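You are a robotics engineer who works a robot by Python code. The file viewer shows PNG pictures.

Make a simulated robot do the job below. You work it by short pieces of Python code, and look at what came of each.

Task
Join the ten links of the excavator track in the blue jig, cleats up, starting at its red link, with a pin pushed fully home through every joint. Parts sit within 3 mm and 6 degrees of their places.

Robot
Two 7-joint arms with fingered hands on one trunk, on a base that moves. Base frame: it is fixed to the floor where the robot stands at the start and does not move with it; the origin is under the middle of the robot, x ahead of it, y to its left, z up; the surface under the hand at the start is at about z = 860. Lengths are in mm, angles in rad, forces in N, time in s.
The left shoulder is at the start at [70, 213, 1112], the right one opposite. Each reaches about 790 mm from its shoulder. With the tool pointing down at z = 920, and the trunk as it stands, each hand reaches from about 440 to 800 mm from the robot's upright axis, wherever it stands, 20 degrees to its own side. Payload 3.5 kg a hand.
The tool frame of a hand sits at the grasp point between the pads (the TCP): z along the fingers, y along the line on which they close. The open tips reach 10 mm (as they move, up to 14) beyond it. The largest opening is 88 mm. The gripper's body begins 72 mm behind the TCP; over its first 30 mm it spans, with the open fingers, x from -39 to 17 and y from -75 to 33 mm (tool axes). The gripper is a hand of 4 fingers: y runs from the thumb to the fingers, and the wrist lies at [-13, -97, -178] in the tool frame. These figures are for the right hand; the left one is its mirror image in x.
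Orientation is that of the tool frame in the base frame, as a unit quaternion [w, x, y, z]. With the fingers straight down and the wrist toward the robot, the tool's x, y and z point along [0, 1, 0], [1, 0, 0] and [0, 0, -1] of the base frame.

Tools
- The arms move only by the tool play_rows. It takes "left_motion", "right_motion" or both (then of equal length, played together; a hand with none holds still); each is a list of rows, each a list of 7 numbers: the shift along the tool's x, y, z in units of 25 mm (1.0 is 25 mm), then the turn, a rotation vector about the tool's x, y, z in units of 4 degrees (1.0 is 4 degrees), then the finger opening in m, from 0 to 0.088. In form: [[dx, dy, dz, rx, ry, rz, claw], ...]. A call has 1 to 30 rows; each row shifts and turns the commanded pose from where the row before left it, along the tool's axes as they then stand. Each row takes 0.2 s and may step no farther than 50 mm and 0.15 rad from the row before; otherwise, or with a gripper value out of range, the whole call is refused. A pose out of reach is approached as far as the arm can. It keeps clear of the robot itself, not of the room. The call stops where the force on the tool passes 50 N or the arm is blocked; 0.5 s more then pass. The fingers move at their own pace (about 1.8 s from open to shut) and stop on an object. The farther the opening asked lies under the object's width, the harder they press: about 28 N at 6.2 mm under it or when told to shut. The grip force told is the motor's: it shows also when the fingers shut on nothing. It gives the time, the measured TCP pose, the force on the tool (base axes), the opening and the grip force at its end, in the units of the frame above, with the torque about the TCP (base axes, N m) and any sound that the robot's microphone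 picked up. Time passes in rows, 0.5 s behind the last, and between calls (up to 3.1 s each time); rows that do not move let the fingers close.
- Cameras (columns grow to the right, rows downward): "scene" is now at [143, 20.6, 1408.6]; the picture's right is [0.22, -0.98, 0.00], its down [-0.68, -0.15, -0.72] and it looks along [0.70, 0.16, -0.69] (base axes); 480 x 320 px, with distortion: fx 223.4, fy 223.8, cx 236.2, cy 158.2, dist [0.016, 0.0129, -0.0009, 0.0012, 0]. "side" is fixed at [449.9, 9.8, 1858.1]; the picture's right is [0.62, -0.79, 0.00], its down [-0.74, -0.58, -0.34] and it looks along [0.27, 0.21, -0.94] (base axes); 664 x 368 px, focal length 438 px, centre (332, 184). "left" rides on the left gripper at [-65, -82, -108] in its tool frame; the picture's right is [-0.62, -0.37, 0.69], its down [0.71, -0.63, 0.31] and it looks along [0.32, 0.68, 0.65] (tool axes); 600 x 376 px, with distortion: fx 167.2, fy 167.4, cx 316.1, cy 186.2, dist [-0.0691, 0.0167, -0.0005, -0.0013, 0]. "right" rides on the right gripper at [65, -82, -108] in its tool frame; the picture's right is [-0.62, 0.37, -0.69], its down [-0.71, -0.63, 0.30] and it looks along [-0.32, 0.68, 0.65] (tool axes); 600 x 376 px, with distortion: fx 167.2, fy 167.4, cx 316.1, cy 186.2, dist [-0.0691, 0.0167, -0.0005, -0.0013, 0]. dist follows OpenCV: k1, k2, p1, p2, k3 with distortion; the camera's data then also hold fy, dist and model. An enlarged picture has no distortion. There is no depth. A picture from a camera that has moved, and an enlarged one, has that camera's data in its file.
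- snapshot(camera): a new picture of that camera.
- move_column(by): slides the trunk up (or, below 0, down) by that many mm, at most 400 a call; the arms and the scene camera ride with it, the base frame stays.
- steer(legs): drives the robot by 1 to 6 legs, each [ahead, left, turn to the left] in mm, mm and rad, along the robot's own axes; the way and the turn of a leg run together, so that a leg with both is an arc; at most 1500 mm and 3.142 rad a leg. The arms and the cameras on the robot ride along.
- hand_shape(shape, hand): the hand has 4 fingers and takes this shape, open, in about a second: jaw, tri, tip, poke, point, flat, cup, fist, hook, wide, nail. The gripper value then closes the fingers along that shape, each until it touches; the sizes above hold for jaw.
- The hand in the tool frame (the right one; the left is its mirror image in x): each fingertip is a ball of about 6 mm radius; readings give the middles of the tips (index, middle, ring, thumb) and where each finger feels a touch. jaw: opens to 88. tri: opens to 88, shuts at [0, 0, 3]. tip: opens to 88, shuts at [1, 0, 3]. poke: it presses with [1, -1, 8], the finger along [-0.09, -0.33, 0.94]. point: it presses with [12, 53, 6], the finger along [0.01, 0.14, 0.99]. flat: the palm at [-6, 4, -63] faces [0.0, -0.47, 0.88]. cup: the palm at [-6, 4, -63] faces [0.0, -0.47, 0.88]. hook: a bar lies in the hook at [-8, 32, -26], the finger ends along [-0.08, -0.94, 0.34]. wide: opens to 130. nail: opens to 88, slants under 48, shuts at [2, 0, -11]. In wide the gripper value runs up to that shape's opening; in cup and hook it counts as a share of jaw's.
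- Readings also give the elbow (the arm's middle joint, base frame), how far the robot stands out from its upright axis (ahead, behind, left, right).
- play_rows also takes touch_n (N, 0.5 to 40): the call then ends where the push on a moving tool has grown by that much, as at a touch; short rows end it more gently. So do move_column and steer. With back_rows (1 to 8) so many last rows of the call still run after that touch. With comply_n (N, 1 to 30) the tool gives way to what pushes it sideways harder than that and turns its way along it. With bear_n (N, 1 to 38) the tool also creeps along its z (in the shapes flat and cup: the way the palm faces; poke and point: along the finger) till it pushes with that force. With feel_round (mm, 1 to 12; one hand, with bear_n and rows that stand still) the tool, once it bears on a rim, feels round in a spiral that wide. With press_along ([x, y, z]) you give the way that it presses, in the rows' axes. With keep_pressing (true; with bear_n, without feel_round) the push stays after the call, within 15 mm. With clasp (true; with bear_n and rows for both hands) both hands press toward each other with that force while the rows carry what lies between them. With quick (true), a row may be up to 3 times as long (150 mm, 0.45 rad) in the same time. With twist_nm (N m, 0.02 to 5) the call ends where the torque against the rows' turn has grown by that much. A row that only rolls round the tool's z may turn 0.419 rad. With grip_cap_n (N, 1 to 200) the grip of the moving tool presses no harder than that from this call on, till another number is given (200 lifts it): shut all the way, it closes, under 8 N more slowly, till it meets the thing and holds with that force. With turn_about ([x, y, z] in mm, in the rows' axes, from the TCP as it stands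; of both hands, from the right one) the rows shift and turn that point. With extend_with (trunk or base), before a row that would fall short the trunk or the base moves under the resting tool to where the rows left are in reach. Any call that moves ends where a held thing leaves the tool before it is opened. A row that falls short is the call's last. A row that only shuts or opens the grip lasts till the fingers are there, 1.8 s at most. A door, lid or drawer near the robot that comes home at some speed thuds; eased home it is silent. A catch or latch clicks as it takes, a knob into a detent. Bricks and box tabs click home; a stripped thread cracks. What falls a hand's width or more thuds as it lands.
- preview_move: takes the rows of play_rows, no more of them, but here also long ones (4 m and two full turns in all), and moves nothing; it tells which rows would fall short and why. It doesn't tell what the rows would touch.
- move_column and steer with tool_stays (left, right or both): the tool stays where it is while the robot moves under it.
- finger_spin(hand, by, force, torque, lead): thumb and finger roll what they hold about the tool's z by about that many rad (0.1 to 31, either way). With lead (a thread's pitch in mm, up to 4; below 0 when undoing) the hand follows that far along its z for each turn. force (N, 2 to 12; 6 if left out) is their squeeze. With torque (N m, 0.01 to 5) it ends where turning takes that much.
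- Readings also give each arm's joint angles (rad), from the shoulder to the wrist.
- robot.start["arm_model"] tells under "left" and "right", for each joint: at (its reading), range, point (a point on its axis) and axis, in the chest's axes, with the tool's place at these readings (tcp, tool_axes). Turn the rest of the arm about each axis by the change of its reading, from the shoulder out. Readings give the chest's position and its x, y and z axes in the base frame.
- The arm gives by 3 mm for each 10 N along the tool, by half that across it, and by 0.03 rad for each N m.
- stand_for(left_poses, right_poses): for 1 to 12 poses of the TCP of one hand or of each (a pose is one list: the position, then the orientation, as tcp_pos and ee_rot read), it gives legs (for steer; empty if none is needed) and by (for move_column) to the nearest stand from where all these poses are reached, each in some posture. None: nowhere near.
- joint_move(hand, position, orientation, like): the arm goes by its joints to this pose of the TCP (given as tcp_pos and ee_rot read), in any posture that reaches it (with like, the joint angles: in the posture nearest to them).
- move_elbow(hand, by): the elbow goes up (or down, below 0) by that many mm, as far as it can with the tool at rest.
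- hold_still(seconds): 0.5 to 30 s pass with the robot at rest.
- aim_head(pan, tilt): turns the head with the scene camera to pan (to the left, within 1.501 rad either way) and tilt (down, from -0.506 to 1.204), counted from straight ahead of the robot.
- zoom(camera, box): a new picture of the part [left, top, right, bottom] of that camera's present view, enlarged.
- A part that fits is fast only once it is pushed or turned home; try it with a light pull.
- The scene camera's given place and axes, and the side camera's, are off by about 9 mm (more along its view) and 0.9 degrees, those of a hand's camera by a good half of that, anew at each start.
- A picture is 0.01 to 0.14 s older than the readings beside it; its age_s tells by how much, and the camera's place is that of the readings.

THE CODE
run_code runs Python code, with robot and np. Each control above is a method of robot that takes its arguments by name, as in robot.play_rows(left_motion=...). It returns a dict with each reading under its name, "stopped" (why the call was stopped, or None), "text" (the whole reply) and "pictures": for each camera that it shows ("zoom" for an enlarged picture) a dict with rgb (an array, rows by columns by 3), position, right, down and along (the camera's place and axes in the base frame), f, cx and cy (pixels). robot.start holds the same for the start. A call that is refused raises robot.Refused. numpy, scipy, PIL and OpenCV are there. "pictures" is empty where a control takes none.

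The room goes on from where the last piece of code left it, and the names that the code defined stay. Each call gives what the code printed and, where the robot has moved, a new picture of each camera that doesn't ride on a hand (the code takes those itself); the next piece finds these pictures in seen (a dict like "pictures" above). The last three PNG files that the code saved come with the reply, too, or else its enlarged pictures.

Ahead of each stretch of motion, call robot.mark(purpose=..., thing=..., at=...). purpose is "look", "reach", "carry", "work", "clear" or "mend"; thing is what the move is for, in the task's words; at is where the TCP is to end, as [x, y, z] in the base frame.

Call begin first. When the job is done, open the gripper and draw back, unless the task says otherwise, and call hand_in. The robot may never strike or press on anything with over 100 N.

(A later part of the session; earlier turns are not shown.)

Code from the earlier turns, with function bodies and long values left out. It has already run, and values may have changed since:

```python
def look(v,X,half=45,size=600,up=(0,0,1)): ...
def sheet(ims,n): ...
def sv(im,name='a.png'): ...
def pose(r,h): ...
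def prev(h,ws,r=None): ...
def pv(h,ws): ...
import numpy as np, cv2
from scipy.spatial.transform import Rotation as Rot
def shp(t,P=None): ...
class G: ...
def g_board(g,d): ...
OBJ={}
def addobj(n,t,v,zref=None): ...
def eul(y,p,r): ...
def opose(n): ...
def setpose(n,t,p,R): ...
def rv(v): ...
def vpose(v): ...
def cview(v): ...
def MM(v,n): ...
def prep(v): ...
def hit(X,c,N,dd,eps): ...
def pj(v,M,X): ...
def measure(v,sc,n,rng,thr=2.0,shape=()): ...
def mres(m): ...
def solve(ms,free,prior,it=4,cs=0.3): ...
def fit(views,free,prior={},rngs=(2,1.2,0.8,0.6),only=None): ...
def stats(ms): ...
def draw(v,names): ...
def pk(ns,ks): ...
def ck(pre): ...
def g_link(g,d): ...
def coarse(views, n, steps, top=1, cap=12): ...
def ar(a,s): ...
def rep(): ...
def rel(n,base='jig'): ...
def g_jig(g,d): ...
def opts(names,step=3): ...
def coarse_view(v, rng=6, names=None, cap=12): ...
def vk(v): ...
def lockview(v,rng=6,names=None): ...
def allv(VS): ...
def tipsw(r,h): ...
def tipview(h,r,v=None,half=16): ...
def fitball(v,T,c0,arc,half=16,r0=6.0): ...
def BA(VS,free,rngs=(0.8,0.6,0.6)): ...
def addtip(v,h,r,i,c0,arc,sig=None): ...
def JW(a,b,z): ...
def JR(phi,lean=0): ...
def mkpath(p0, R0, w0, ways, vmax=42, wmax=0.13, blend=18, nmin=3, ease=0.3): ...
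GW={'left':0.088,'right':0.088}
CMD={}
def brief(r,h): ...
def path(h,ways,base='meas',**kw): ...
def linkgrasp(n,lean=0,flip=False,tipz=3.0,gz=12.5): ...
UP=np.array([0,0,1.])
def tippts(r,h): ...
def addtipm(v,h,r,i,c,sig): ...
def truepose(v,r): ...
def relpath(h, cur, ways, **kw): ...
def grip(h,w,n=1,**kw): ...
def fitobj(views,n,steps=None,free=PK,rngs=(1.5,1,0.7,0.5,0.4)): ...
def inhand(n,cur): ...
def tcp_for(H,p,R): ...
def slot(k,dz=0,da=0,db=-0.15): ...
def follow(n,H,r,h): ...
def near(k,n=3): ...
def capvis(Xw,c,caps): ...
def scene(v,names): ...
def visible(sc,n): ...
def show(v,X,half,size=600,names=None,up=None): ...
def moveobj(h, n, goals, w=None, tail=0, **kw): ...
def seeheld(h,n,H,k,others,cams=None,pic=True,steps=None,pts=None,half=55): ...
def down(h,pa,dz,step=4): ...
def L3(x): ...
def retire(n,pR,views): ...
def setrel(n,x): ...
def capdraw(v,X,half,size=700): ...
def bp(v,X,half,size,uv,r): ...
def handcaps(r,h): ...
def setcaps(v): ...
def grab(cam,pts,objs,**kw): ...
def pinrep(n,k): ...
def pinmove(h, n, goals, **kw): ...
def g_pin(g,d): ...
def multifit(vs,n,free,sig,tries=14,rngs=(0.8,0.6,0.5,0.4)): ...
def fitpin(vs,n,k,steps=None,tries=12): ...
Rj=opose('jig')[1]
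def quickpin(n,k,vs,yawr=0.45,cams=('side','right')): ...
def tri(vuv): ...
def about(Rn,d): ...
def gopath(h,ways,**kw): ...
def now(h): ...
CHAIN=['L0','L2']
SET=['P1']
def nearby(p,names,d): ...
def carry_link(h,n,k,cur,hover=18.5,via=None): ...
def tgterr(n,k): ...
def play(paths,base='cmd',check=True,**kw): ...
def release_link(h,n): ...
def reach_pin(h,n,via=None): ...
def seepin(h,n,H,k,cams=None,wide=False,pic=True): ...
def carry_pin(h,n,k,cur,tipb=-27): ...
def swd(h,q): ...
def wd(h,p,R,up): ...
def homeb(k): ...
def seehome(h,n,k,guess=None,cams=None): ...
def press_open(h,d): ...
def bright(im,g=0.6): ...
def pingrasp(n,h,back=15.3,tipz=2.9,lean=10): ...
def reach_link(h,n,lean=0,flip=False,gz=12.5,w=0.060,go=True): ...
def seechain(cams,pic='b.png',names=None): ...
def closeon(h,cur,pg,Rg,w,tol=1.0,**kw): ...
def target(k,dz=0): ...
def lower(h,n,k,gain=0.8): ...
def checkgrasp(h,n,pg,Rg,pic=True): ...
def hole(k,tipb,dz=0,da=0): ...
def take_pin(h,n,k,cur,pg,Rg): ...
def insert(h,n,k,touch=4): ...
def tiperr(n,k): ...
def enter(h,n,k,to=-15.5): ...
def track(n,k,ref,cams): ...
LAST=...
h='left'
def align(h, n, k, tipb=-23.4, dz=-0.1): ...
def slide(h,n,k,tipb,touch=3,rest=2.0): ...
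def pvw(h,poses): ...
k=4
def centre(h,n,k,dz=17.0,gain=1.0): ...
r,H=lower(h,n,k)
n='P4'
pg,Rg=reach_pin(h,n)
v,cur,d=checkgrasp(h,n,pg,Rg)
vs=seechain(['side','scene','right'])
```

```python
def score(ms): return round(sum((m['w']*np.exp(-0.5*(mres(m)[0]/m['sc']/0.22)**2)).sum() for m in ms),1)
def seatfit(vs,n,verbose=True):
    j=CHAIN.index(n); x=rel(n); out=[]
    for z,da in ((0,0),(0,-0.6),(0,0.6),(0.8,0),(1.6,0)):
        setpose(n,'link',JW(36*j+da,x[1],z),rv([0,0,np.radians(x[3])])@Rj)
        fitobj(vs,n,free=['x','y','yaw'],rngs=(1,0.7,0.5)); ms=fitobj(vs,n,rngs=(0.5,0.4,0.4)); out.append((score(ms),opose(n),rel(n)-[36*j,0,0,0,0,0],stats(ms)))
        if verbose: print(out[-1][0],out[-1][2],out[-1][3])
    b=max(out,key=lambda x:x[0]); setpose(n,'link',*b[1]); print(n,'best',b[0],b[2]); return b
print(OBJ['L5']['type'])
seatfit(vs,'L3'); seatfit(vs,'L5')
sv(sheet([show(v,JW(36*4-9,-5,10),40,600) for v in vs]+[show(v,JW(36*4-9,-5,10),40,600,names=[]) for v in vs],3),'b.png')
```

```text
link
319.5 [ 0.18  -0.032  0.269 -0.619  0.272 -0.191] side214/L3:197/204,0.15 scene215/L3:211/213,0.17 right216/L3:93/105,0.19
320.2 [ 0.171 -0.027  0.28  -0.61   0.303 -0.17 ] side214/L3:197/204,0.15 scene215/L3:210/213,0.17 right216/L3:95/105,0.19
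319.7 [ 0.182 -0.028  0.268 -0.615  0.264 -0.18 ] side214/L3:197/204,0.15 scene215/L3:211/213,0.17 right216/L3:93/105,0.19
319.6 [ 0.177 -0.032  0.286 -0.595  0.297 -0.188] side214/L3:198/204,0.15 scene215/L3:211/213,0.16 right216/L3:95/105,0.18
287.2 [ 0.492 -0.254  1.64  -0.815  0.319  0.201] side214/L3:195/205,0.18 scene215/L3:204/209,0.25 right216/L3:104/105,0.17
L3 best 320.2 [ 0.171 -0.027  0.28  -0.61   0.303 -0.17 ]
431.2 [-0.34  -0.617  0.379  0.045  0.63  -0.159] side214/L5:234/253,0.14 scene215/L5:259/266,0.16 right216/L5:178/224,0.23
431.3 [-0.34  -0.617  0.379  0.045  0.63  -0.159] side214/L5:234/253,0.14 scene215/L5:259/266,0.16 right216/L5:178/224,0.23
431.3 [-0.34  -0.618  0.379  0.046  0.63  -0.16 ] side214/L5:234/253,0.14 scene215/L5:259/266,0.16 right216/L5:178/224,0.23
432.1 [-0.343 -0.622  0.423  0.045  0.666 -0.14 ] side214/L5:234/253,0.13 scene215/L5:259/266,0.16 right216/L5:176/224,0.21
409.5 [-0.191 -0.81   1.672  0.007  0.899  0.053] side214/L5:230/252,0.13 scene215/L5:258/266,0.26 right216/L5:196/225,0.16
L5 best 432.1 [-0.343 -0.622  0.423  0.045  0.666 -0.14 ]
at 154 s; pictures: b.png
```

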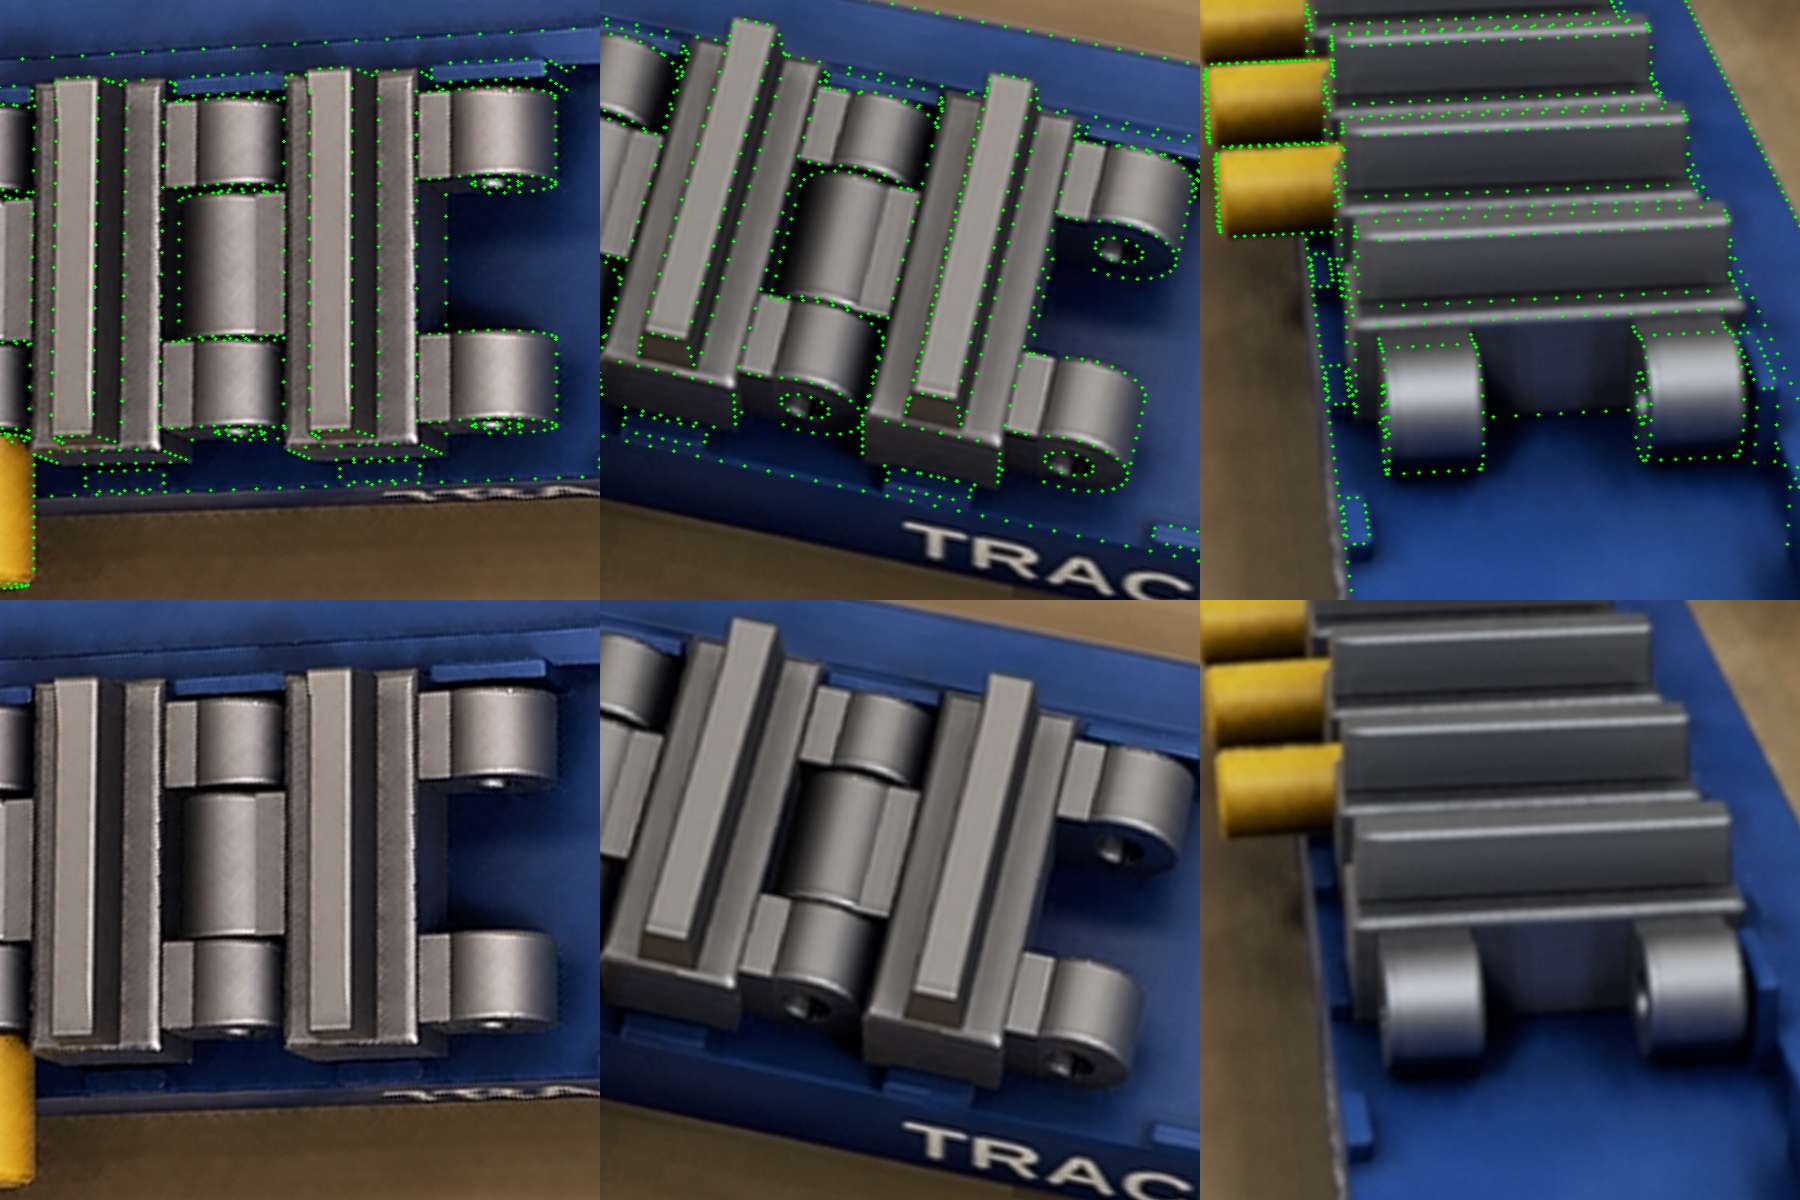

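```python
def stripe(v,n,s=8.0,L=3.0):
    p,R=opose(n); ax=R[:,1]; X=p+(42.6-s)*ax; q=look(cview(v),X,10,400,up=tuple(ax))
    g=q['rgb'].astype(float).min(2)[int(200-L*20):int(200+L*20)].mean(0); u=(np.arange(400)-199.5)/20
    m=np.abs(u)<5; i=np.argmax(np.where(m,g,0)); th=0.7*g[i]+0.3*np.median(g[m]); lo=i; hi=i
    while lo>0 and g[lo-1]>th: lo-=1
    while hi<399 and g[hi+1]>th: hi+=1
    return (u[lo]+u[hi])/2,u[hi]-u[lo],g[i],q['right'],X
STR={'side':-0.39}
def tipfix(vs,n,k,apply=True):
    vS=[v for v in vs if v['cam']=='side'][0]; vO=vs[-1]
    us,ws,gs,rs,X=stripe(vS,n); uo,wo,go,ro,_=stripe(vO,n); p,R=opose(n)
    print('stripe side %.2f (w %.1f, %d) other %.2f (w %.1f, %d)'%(us,ws,gs,uo,wo,go))
    d=np.linalg.solve(np.array([rs,ro,R[:,1]]),[us-STR['side'],0,0])
    if apply:
        rear=p-20.4*R[:,1]; ax=X+d-rear; ax/=np.linalg.norm(ax); setpose(n,'pin',rear+20.4*ax,rv(np.cross(R[:,1],ax))@R)
    print('tip off hole',tiperr(n,k)); X=hole(k,-22)[0]+42.6*Rj[:,1]
    sv(sheet([show(v,X,14,500,names=[]) for v in vs]+[show(v,X,14,500) for v in vs],len(vs)),'b.png')
    return tiperr(n,k)
vs=take_pin(h,n,k,cur,pg,Rg)
e=tipfix(vs,n,k)
```

```text
left t=155.0 stop=None tcp(jig)=[-68.1  87.5  -3.4] F(jig)=[-1.2  0.2 -0.4] T=[0.   0.   0.01] w=9.6 grip=4.7 tips=[[-1.4, 10.3, 3.1], [-0.2, -10.4, 2.0]] err=[-0.7 -1.1  0.8] [ 0.25 -0.08  0.01]
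   >> ['left_touch: [[-1.0, 5.8, 1.7], -, -, [0.5, -6.9, 2.0]]', "left joints allow a turn about the tool's z of: [2.094, -1.745]"]
18 tip path: [-69 147  -3] [-69 147   7] [-69 147  23] [-69 132  31] [-69 102  32] [-69  69  32] [-69  35  32] [-69   2  32] [-68 -31  32] [-38 -34  32] [ -4 -34  31] [ 29 -34  30] [ 63 -34  29] [ 93 -34  29] [116 -34  28] [124 -33  18] [126 -29  10] [126 -27   8]
left t=158.9 stop=None tcp(jig)=[128.6 -87.3   8.3] F(jig)=[0.4 0.6 0.2] T=[-0.01  0.01  0.03] w=8.6 grip=5.2 tips=[[-1.4, 10.3, 3.1], [0.6, -9.9, 3.4]] err=[ 0.7 -1.5 -0.7] [-0.05  0.03 -0.35]
   >> ['left_touch: [[0.8, 6.0, 1.6], -, -, [0.2, -5.9, 1.8]]', "left joints allow a turn about the tool's z of: [1.92, -0.349]"]
[np.float64(116.6), np.float64(116.4), np.float64(95.3)] left217/P4:26/26,0.08 side218/P4:45/46,0.10 right219/P4:87/95,0.12
P4 tip da=3.85 b=-27.08 z=5.37 | rear da=2.06 b=-90.03 z=9.34 | face b=-69.58 yaw=-1.6 up=-3.6
hole da [ 0.017 -0.     8.2  ]
stripe side -0.45 (w 1.9, 242) other -1.47 (w 1.9, 245)
tip off hole [  3.746 -27.081  -2.873]
at 159 s; pictures: scene, side, a.png, b.png
```

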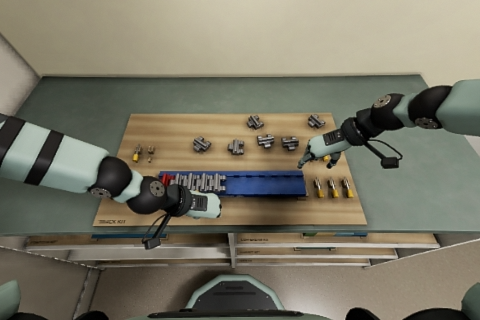

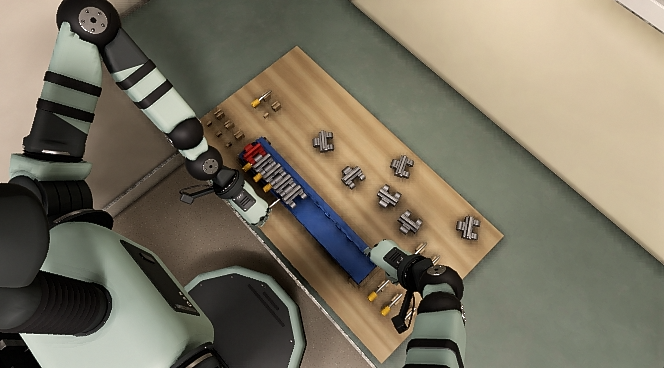

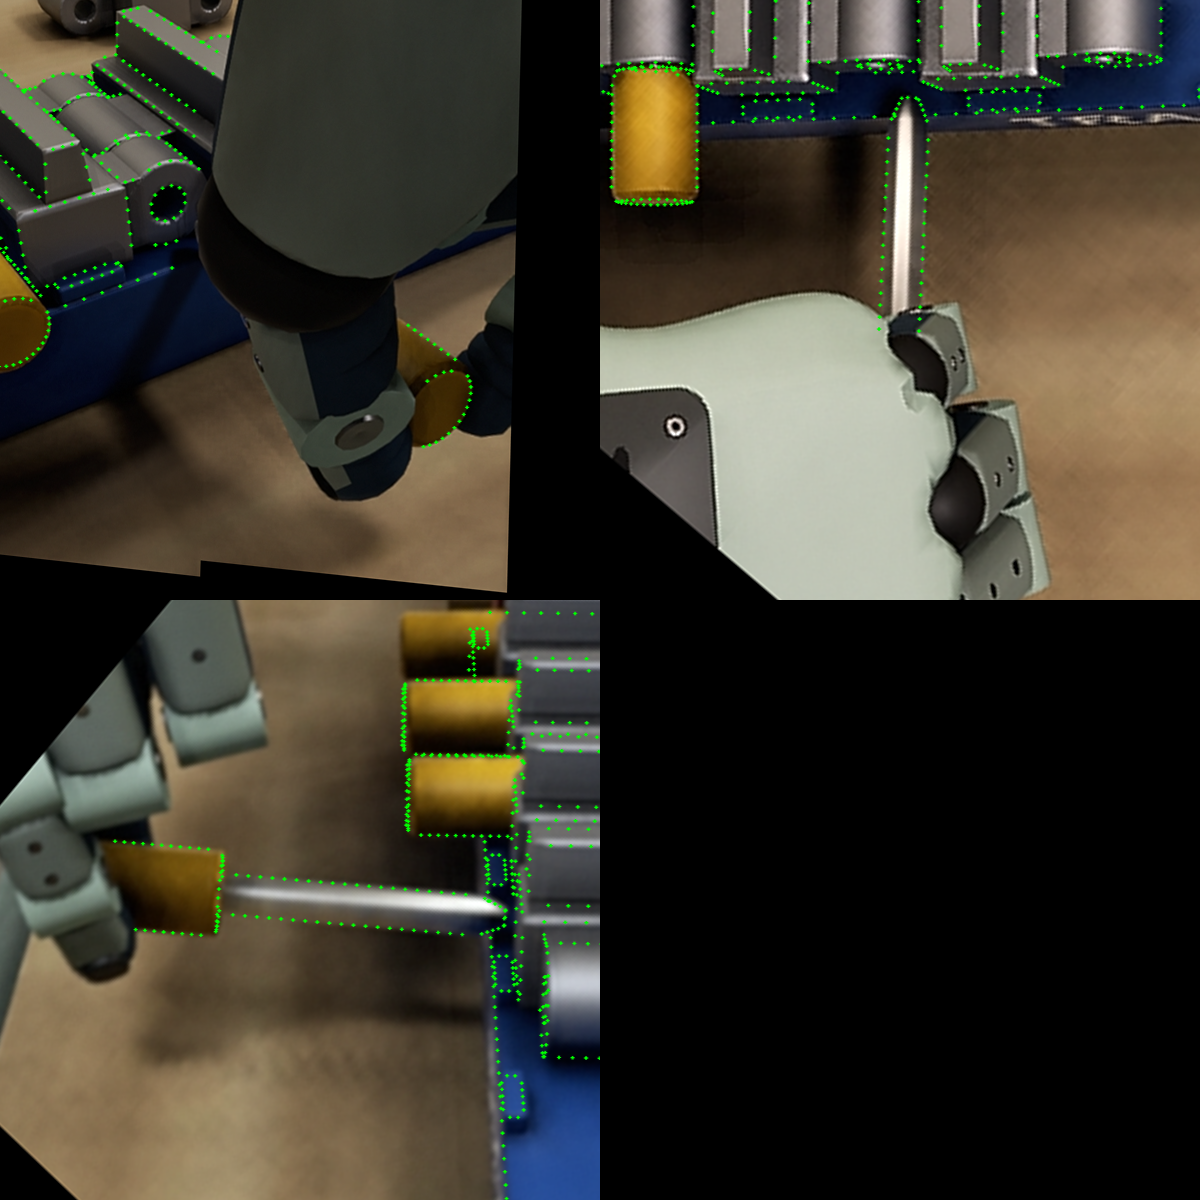

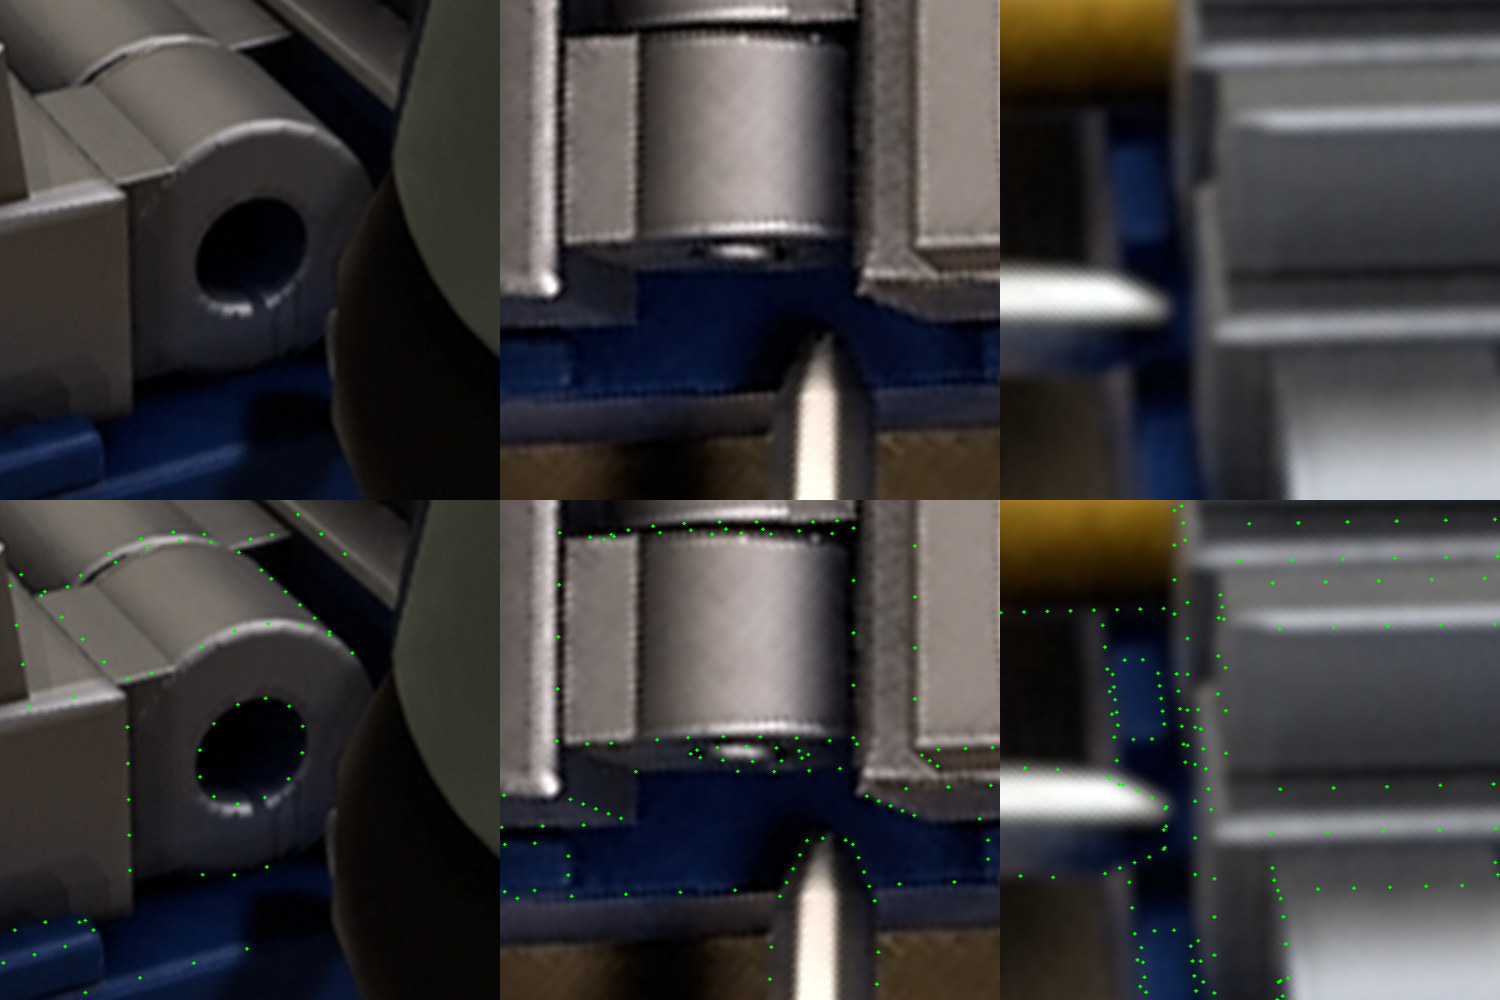

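```python
def alignR(h,n,k,tipb=-23.8):
    pa,HP=pinmove(h,n,[hole(k,tipb,dz=-0.1)],vmax=4,wmax=0.06,nmin=2,ease=0)
    r=play({h:pa},check=False)
    vs=seepin(h,n,HP,k,cams=[h,'side','right' if h=='left' else 'left']); tipfix(vs,n,k); return vs
vs=alignR(h,n,k)
```

```text
left t=159.7 stop=None tcp(jig)=[126.1 -82.3   9.5] F(jig)=[ 0.1 -0.1 -0.1] T=[0.01 0.   0.01] w=8.6 grip=5.2 tips=[[-1.4, 10.3, 3.1], [0.6, -9.9, 3.4]] err=[0.3 0.3 1.6] [0.1  0.01 0.03]
   >> ['left_touch: [[0.5, 5.9, 2.5], -, -, [-0.8, -6.2, 1.6]]', "left joints allow a turn about the tool's z of: [1.92, -0.175]"]
[np.float64(114.4), np.float64(114.4), np.float64(114.4)] left220/P4:29/29,0.07 side221/P4:45/47,0.13 right222/P4:84/87,0.16
P4 tip da=-1.05 b=-23.46 z=8.81 | rear da=-0.84 b=-86.56 z=8.61 | face b=-66.06 yaw=0.2 up=0.2
hole da [ 0.017 -0.     8.2  ]
stripe side -0.43 (w 2.1, 254) other -1.32 (w 1.9, 227)
tip off hole [ -1.119 -23.462   0.588]
at 160 s; pictures: scene, side, a.png, b.png
```

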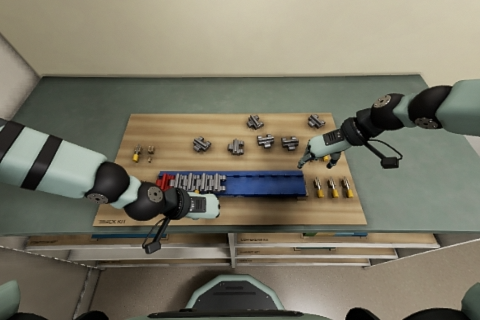

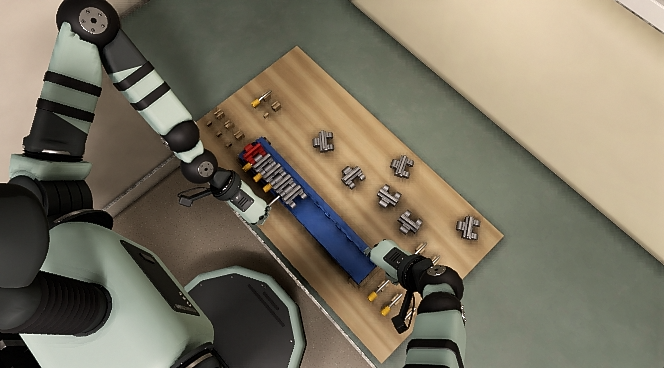

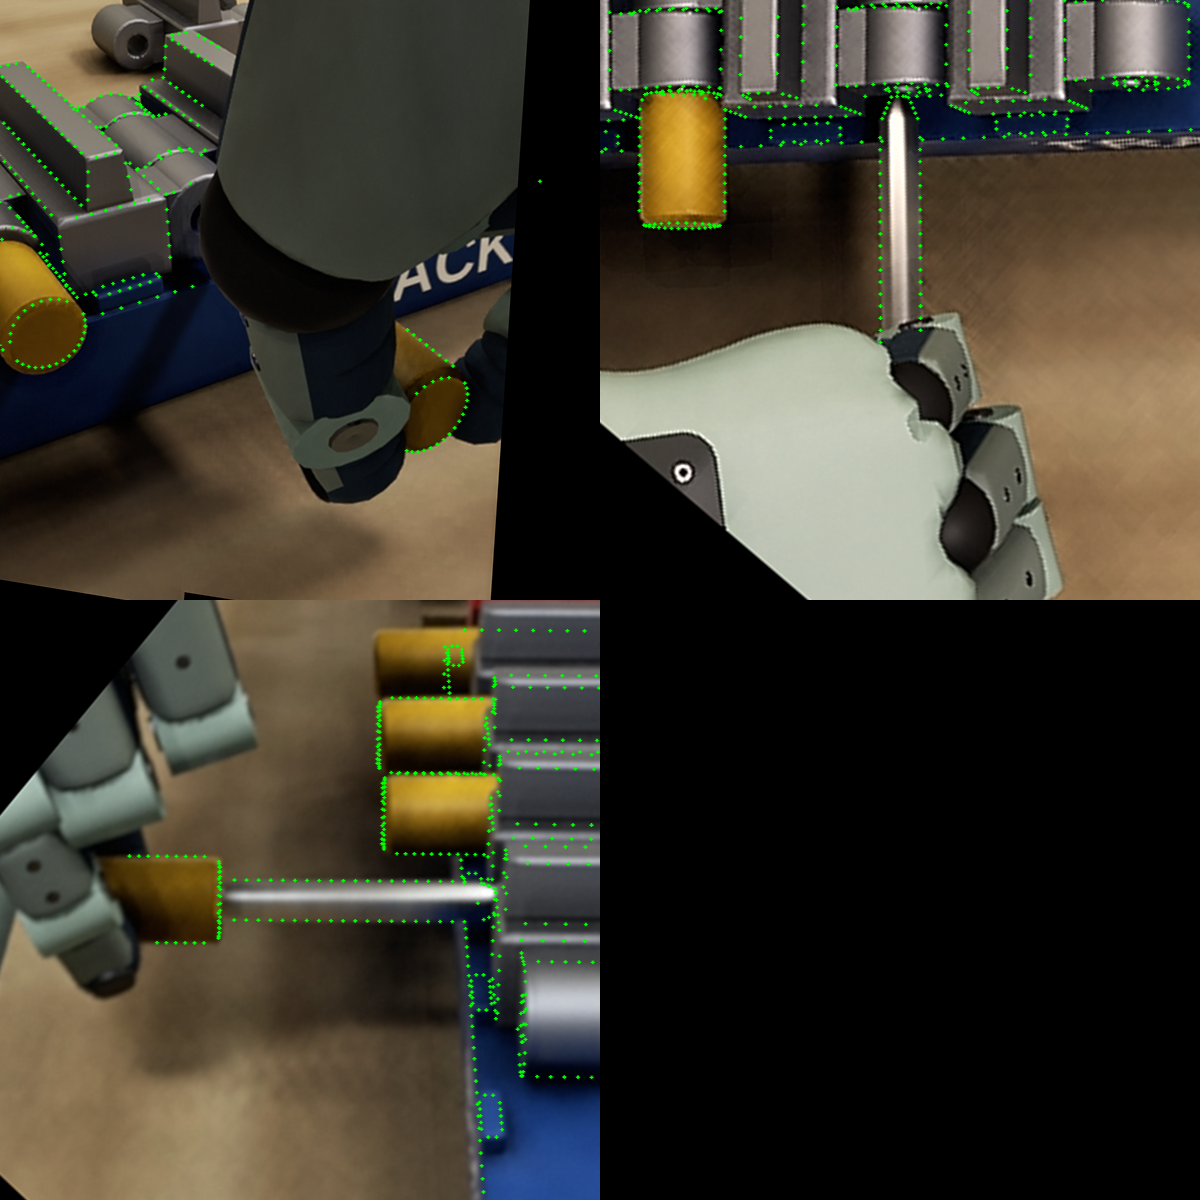

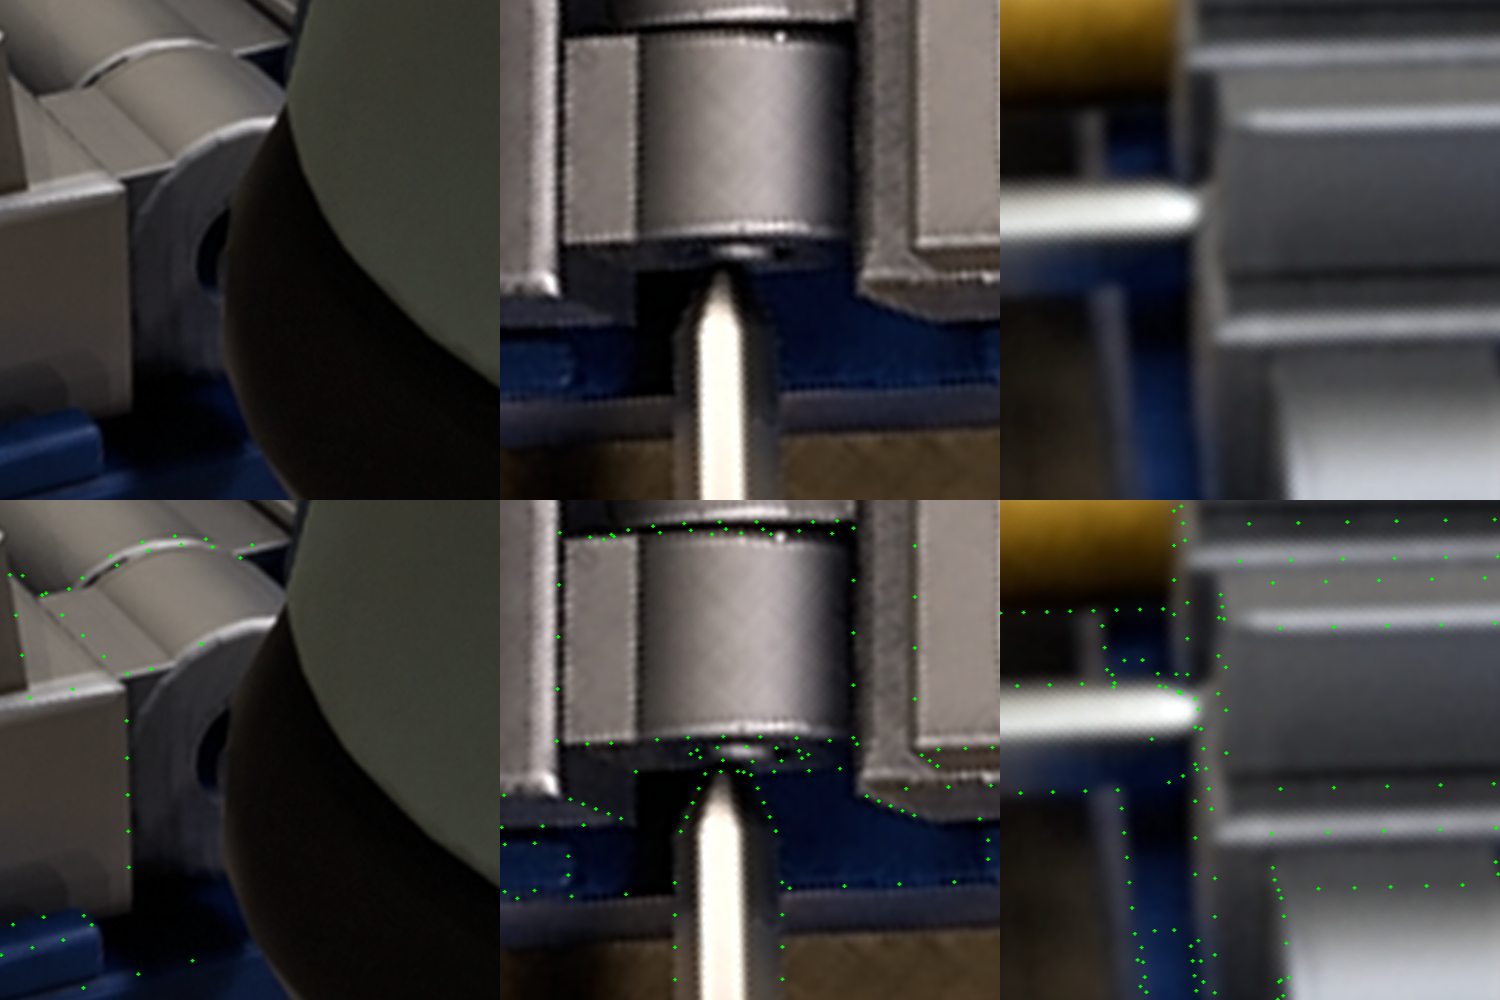

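```python
def enter(h,n,k,to=-15.5,gain=0.8):
    e=tiperr(n,k); pc,Rc=CMD[h]; w=GW[h]; D=to-e[1]; HP=inhand(n,pose(LAST,h)); c=Rj@np.array([-e[0],0,-e[2]-0.1])*gain
    robot.mark(purpose='work',thing='pin',at=L3(now(h)[0]+(homeb(k)+42.6-e[1])*Rj[:,1]))
    d0=max(0.3,-23.0-e[1])
    r=play({h:[(pc+c+Rj[:,1]*d,Rc,w) for d in (d0,d0+0.35*(D-d0),D)]},check=False)
    follow(n,HP,r,h); o='right' if h=='left' else 'left'; ob=[n,'jig']+CHAIN[-3:]+SET[-2:]
    vs=[grab(c_,np.vstack([opts([n]+CHAIN[-2:]),near(k,1)]),ob,pad=7) for c_ in (h,'side',o)]
    for v in vs: lockview(v,3,names=['jig']+CHAIN[-3:])
    coarse(vs,n,[ar(2.25,0.75),np.arange(-8,3,1.),ar(2.25,0.75),ar(0.05,0.025),[0],ar(0.075,0.025)],cap=4)
    ms,out=multifit(vs,n,('x','y','z','yaw','roll'),(0.5,0.5,0.5,0.012,0.012),5); print(stats(ms)); pinrep(n,k)
    sv(sheet([show(v,opose(n)[0]+18*opose(n)[1][:,1],45,600) for v in vs],3),'a.png')
    return tiperr(n,k)
e=enter(h,n,k); print(e)
```

```text
left t=160.7 stop=None tcp(jig)=[127.3 -76.1   7.7] F(jig)=[-0.1  0.5  0.3] T=[-0.02  0.01 -0.04] w=9.5 grip=5.1 tips=[[-0.9, 9.8, 2.9], [-1.6, -9.8, 2.1]] err=[ 0.6 -1.4  0.3] [0.1  0.01 0.03]
   >> ['left_touch: [[-1.1, 4.9, 0.7], -, -, [0.0, -6.6, 0.9]]', "left joints allow a turn about the tool's z of: [1.92, -0.349]"]
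left223/P4:30/30,0.07 side224/P4:32/36,0.13 right225/P4:77/80,0.17
P4 tip da=-0.42 b=-16.60 z=8.54 | rear da=1.50 b=-79.67 z=8.46 | face b=-59.18 yaw=1.7 up=0.1
[ -0.434 -16.602   0.336]
at 161 s; pictures: scene, side, a.png
```

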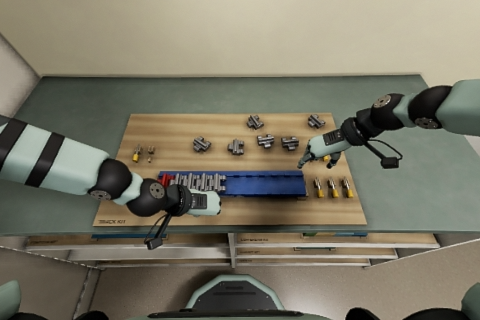

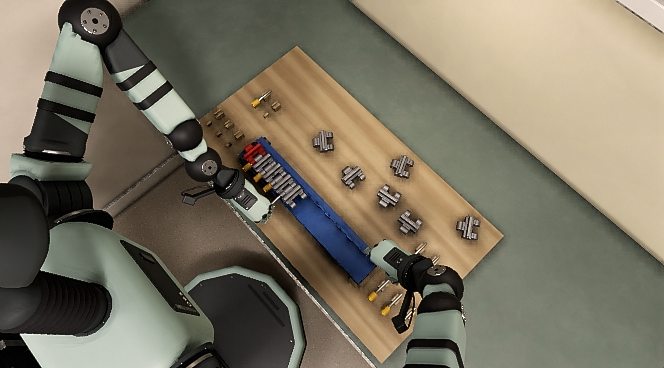

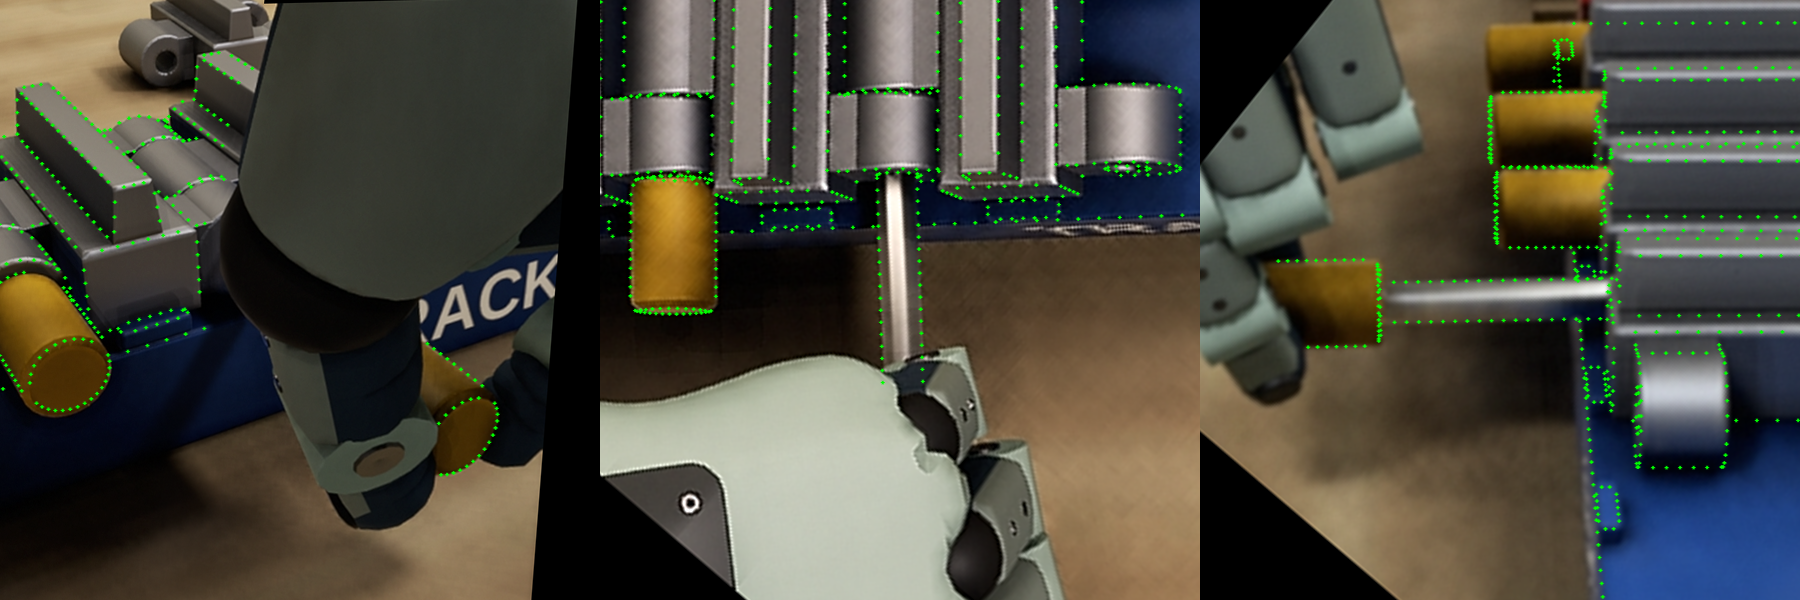

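```python
def slide(h,n,k,touch=3,rest=2.0):
    p,R=opose(n); tipb=tiperr(n,k)[1]; e=Rj.T@(p-15*R[:,1]-hole(k,0)[0]); c=Rj@np.array([-e[0],0,-e[2]])*0.85; print('head off',e[[0,2]])
    pc,Rc=CMD[h]; w=GW[h]; D=homeb(k)+42.6-tipb-rest; N=int(np.ceil(D/4.9))
    pa=[(pc+c+d*Rj[:,1],Rc,w) for d in np.linspace(0,D,N+1)[1:]]
    robot.mark(purpose='work',thing='pin',at=L3(now(h)[0]+(D+rest)*Rj[:,1]))
    p0=pose(LAST,h)[0]; r=play({h:pa},touch_n=touch); print('travel %.1f of %.1f'%((pose(r,h)[0]-p0)@Rj[:,1],D)); return r
r=slide(h,n,k)
vs=seehome(h,n,k,homeb(k)-2)
```

```text
head off [1.318 0.265]
left t=162.8 stop=None tcp(jig)=[126.6 -40.5   8. ] F(jig)=[-0.1  0.1 -0.8] T=[0.05 0.04 0.  ] w=9.6 grip=5.2 tips=[[-0.9, 9.8, 2.9], [0.3, -10.5, 2.1]] err=[ 1.  -0.8  0.8] [0.1  0.01 0.03]
   >> ['left_touch: [[-0.2, 6.2, 2.2], -, -, [-0.1, -5.9, 0.2]]', "left joints allow a turn about the tool's z of: [1.92, -0.698]"]
travel 35.6 of 35.0
left226/P4:32/33,0.07 right228/P4:23/26,0.43
P4 face [  0.432 -24.932   9.289] home -22.22
at 163 s; pictures: scene, side, a.png
```

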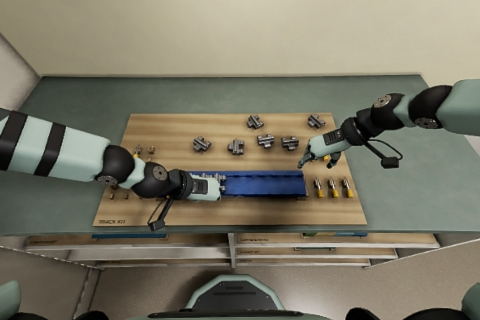

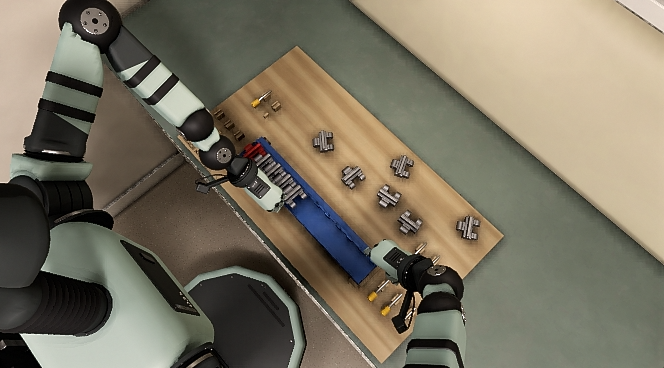

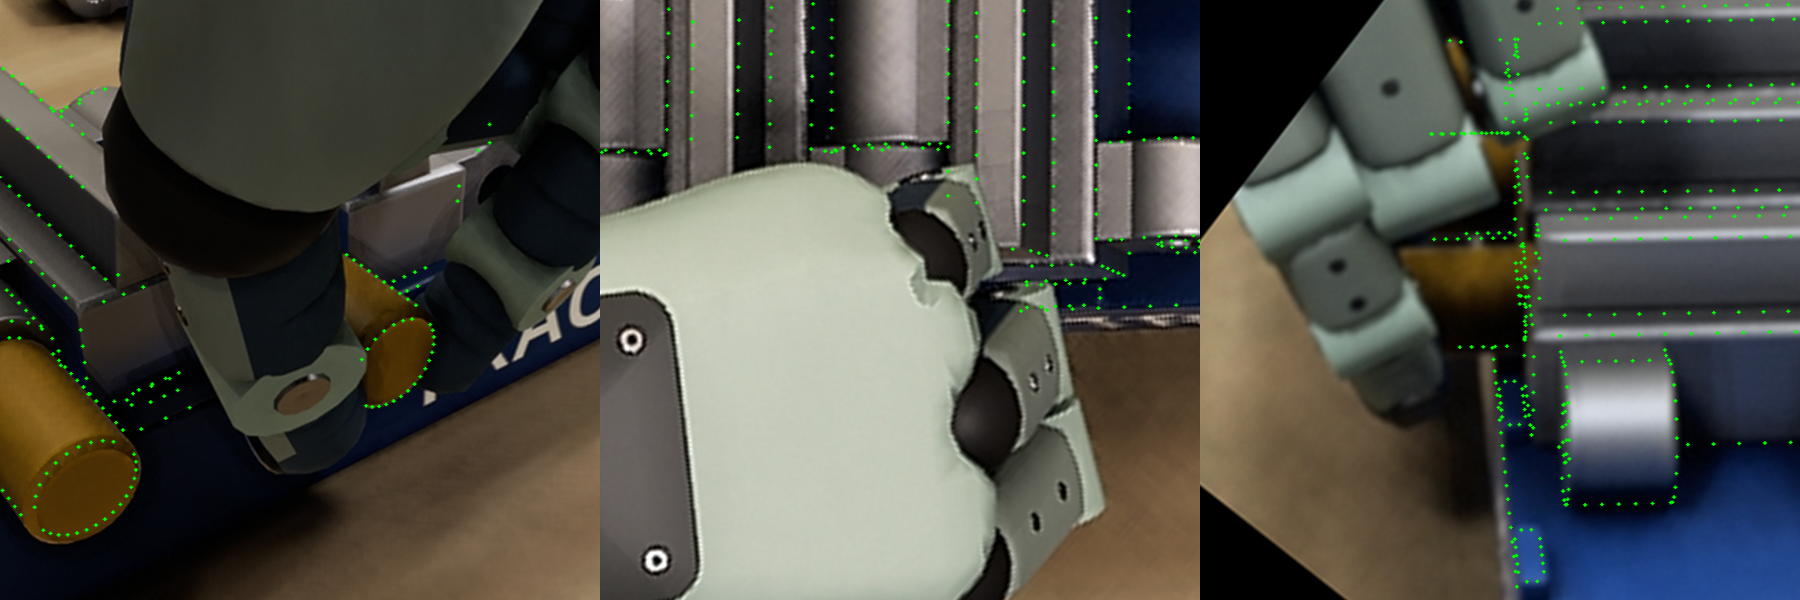

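```python
robot.mark(purpose='work',thing='pin',at=L3(now(h)[0]+2.5*Rj[:,1]))
r=press_open(h,4.2)
vs=seehome(h,n,k)
SET.append(n)
n2='L6'
for lean in (0,10,15,20):
    pg,Rg=linkgrasp(n2,lean=lean,tipz=3.2); H=inhand(n2,(pg,Rg)); ps,Rs=tcp_for(H,*slot(5))
    p,R=now(h)
    print(lean, pvw(h,[(p+45*UP,R),(pg+45*UP,Rg),(pg,Rg),(pg+55*UP,Rg),(ps+40*UP,Rs),(ps,Rs)]).split('\n')[0])
```

```text
left t=164.3 stop=None tcp(jig)=[125.8 -36.3   7.6] F(jig)=[-0.1 -0.8 -0.7] T=[ 0.03  0.   -0.01] w=10.3 grip=2.8 tips=[[-0.9, 8.0, 1.8], [-1.2, -9.0, 2.0]] err=[ 0.2 -0.8  0.4] [0.1  0.01 0.03]
   >> ['left_touch: [[0.1, 5.0, -1.9], -, -, [-0.9, -4.7, -2.5]]', "left joints allow a turn about the tool's z of: [1.92, -0.698]"]
left t=166.2 stop=None tcp(jig)=[125.7 -39.5   9.2] F(jig)=[-0.2 -0.2  0.4] T=[-0.01 -0.    0.02] w=20.2 grip=0.0 tips=[[0.0, 15.0, 2.9], [0.0, -15.9, 2.6]] err=[ 0.1 -1.   1. ] [0.1  0.01 0.03]
   >> ["left joints allow a turn about the tool's z of: [1.92, -0.698]"]
left229/P4:39/39,0.06 right231/P4:13/14,0.12
P4 face [ -0.09  -22.539   7.774] home -22.22
0 every row is in reach
10 every row is in reach
15 every row is in reach
20 every row is in reach
at 166 s; pictures: scene, side, a.png
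```

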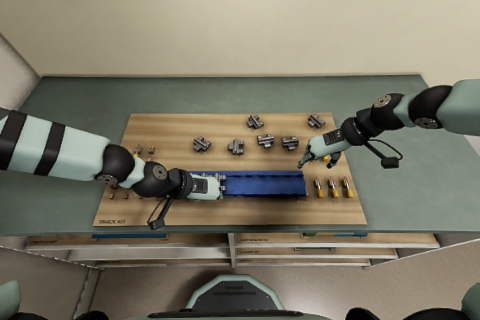

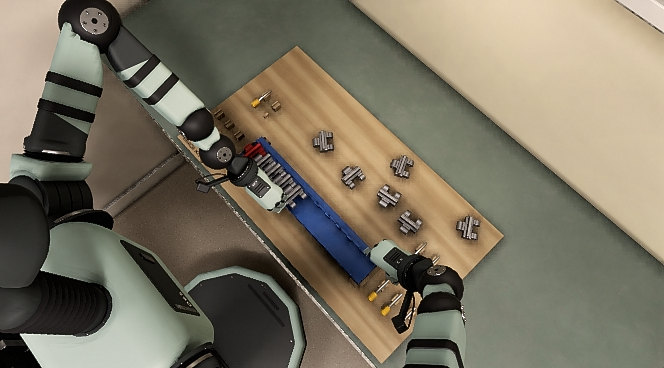

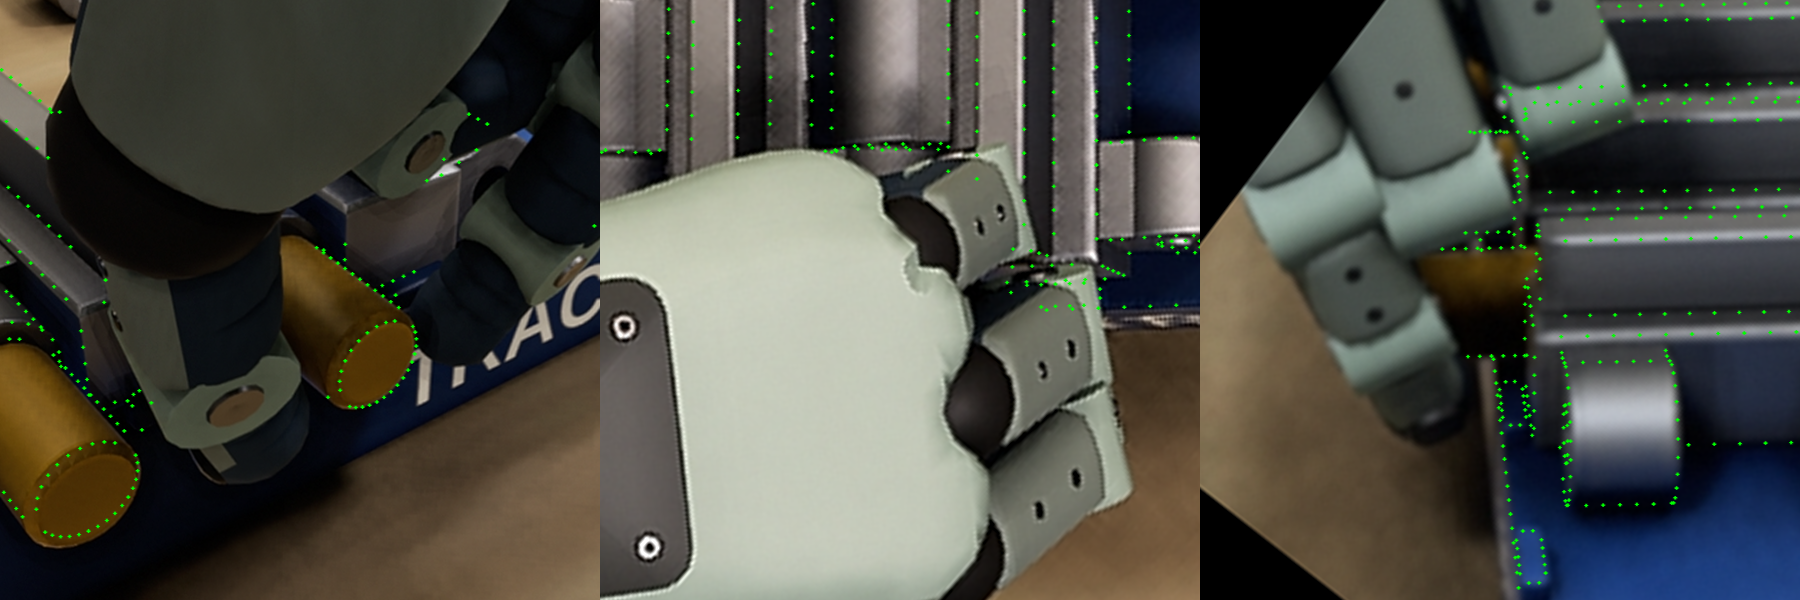

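```python
def seechain(cams,pic='b.png',names=None,pins=None):
    k=len(CHAIN)-1; ob=CHAIN+SET+['jig']; names=names or CHAIN[-2:]
    vs=[grab(c,np.vstack([opts(CHAIN[-3:]+SET[-2:]+(pins or [])),near(k,4)]),ob,pad=5) for c in cams]
    for v in vs: lockview(v,3,names=['jig','L0'])
    for n in names:
        if n!='L0': seatfit(vs,n,False)
    for n in pins or SET[-2:]:
        j=SET.index(n)+1; coarse(vs,n,[ar(1,0.5),ar(3,0.5),ar(1,0.5),[0],[0],[0]],cap=4); ms=fitobj(vs,n,free=['x','y','z'],rngs=(0.8,0.6,0.5)); x=rel(n)[:3]-[36*j-18,0,0]; print(n,x,'gap %.2f'%(homeb(j)-x[1]),stats(ms))
    if pic: sv(sheet([show(v,JW(36*k-18,-5,10),60,600) for v in vs],len(vs)),pic)
    return vs
n='L6'; k=5
pg,Rg,pa=reach_link(h,n,lean=8)
v,cur,d=checkgrasp(h,n,pg,Rg)
vs=seechain(['side','right'])
```

```text
18
left t=170.7 stop=None tcp(jig)=[198.5 136.5  -5.7] F(jig)=[-0.7 -0.3 -0.6] T=[ 0.   -0.02  0.01] w=57.2 grip=0.0 tips=[[-0.4, 34.8, 2.9], [-0.5, -36.6, 1.6]] err=[ 0.  -1.2  1.4] [ 0.16  0.16 -0.04]
   >> ["left joints allow a turn about the tool's z of: [2.094, -0.524]"]
left232/L6:200/206,0.08 left232/L8:207/216,0.07 left232/L4:117/119,0.10 left232/L7:240/240,0.11
tcp-goal (part axes) [ 1.047 -0.577  0.358] by reading [ 1.38  -1.574  0.21 ] turn [0.026 0.135 0.052] view [-0.884 -0.716  0.811 -2.209  1.627 -0.396]
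L3 best 139.0 [-0.522  0.089  1.821  0.281  1.911  0.292]
L5 best 251.0 [ 0.165 -0.408  1.615 -0.205 -0.059  0.08 ]
P3 [ -0.328 -21.511   7.85 ] gap 0.32 side233/P3:59/64,0.11 right234/P3:41/49,0.10
P4 [ -0.167 -21.871   7.747] gap 0.05 side233/P4:59/64,0.13 right234/P4:46/49,0.17
at 171 s; pictures: scene, side, a.png, b.png
```

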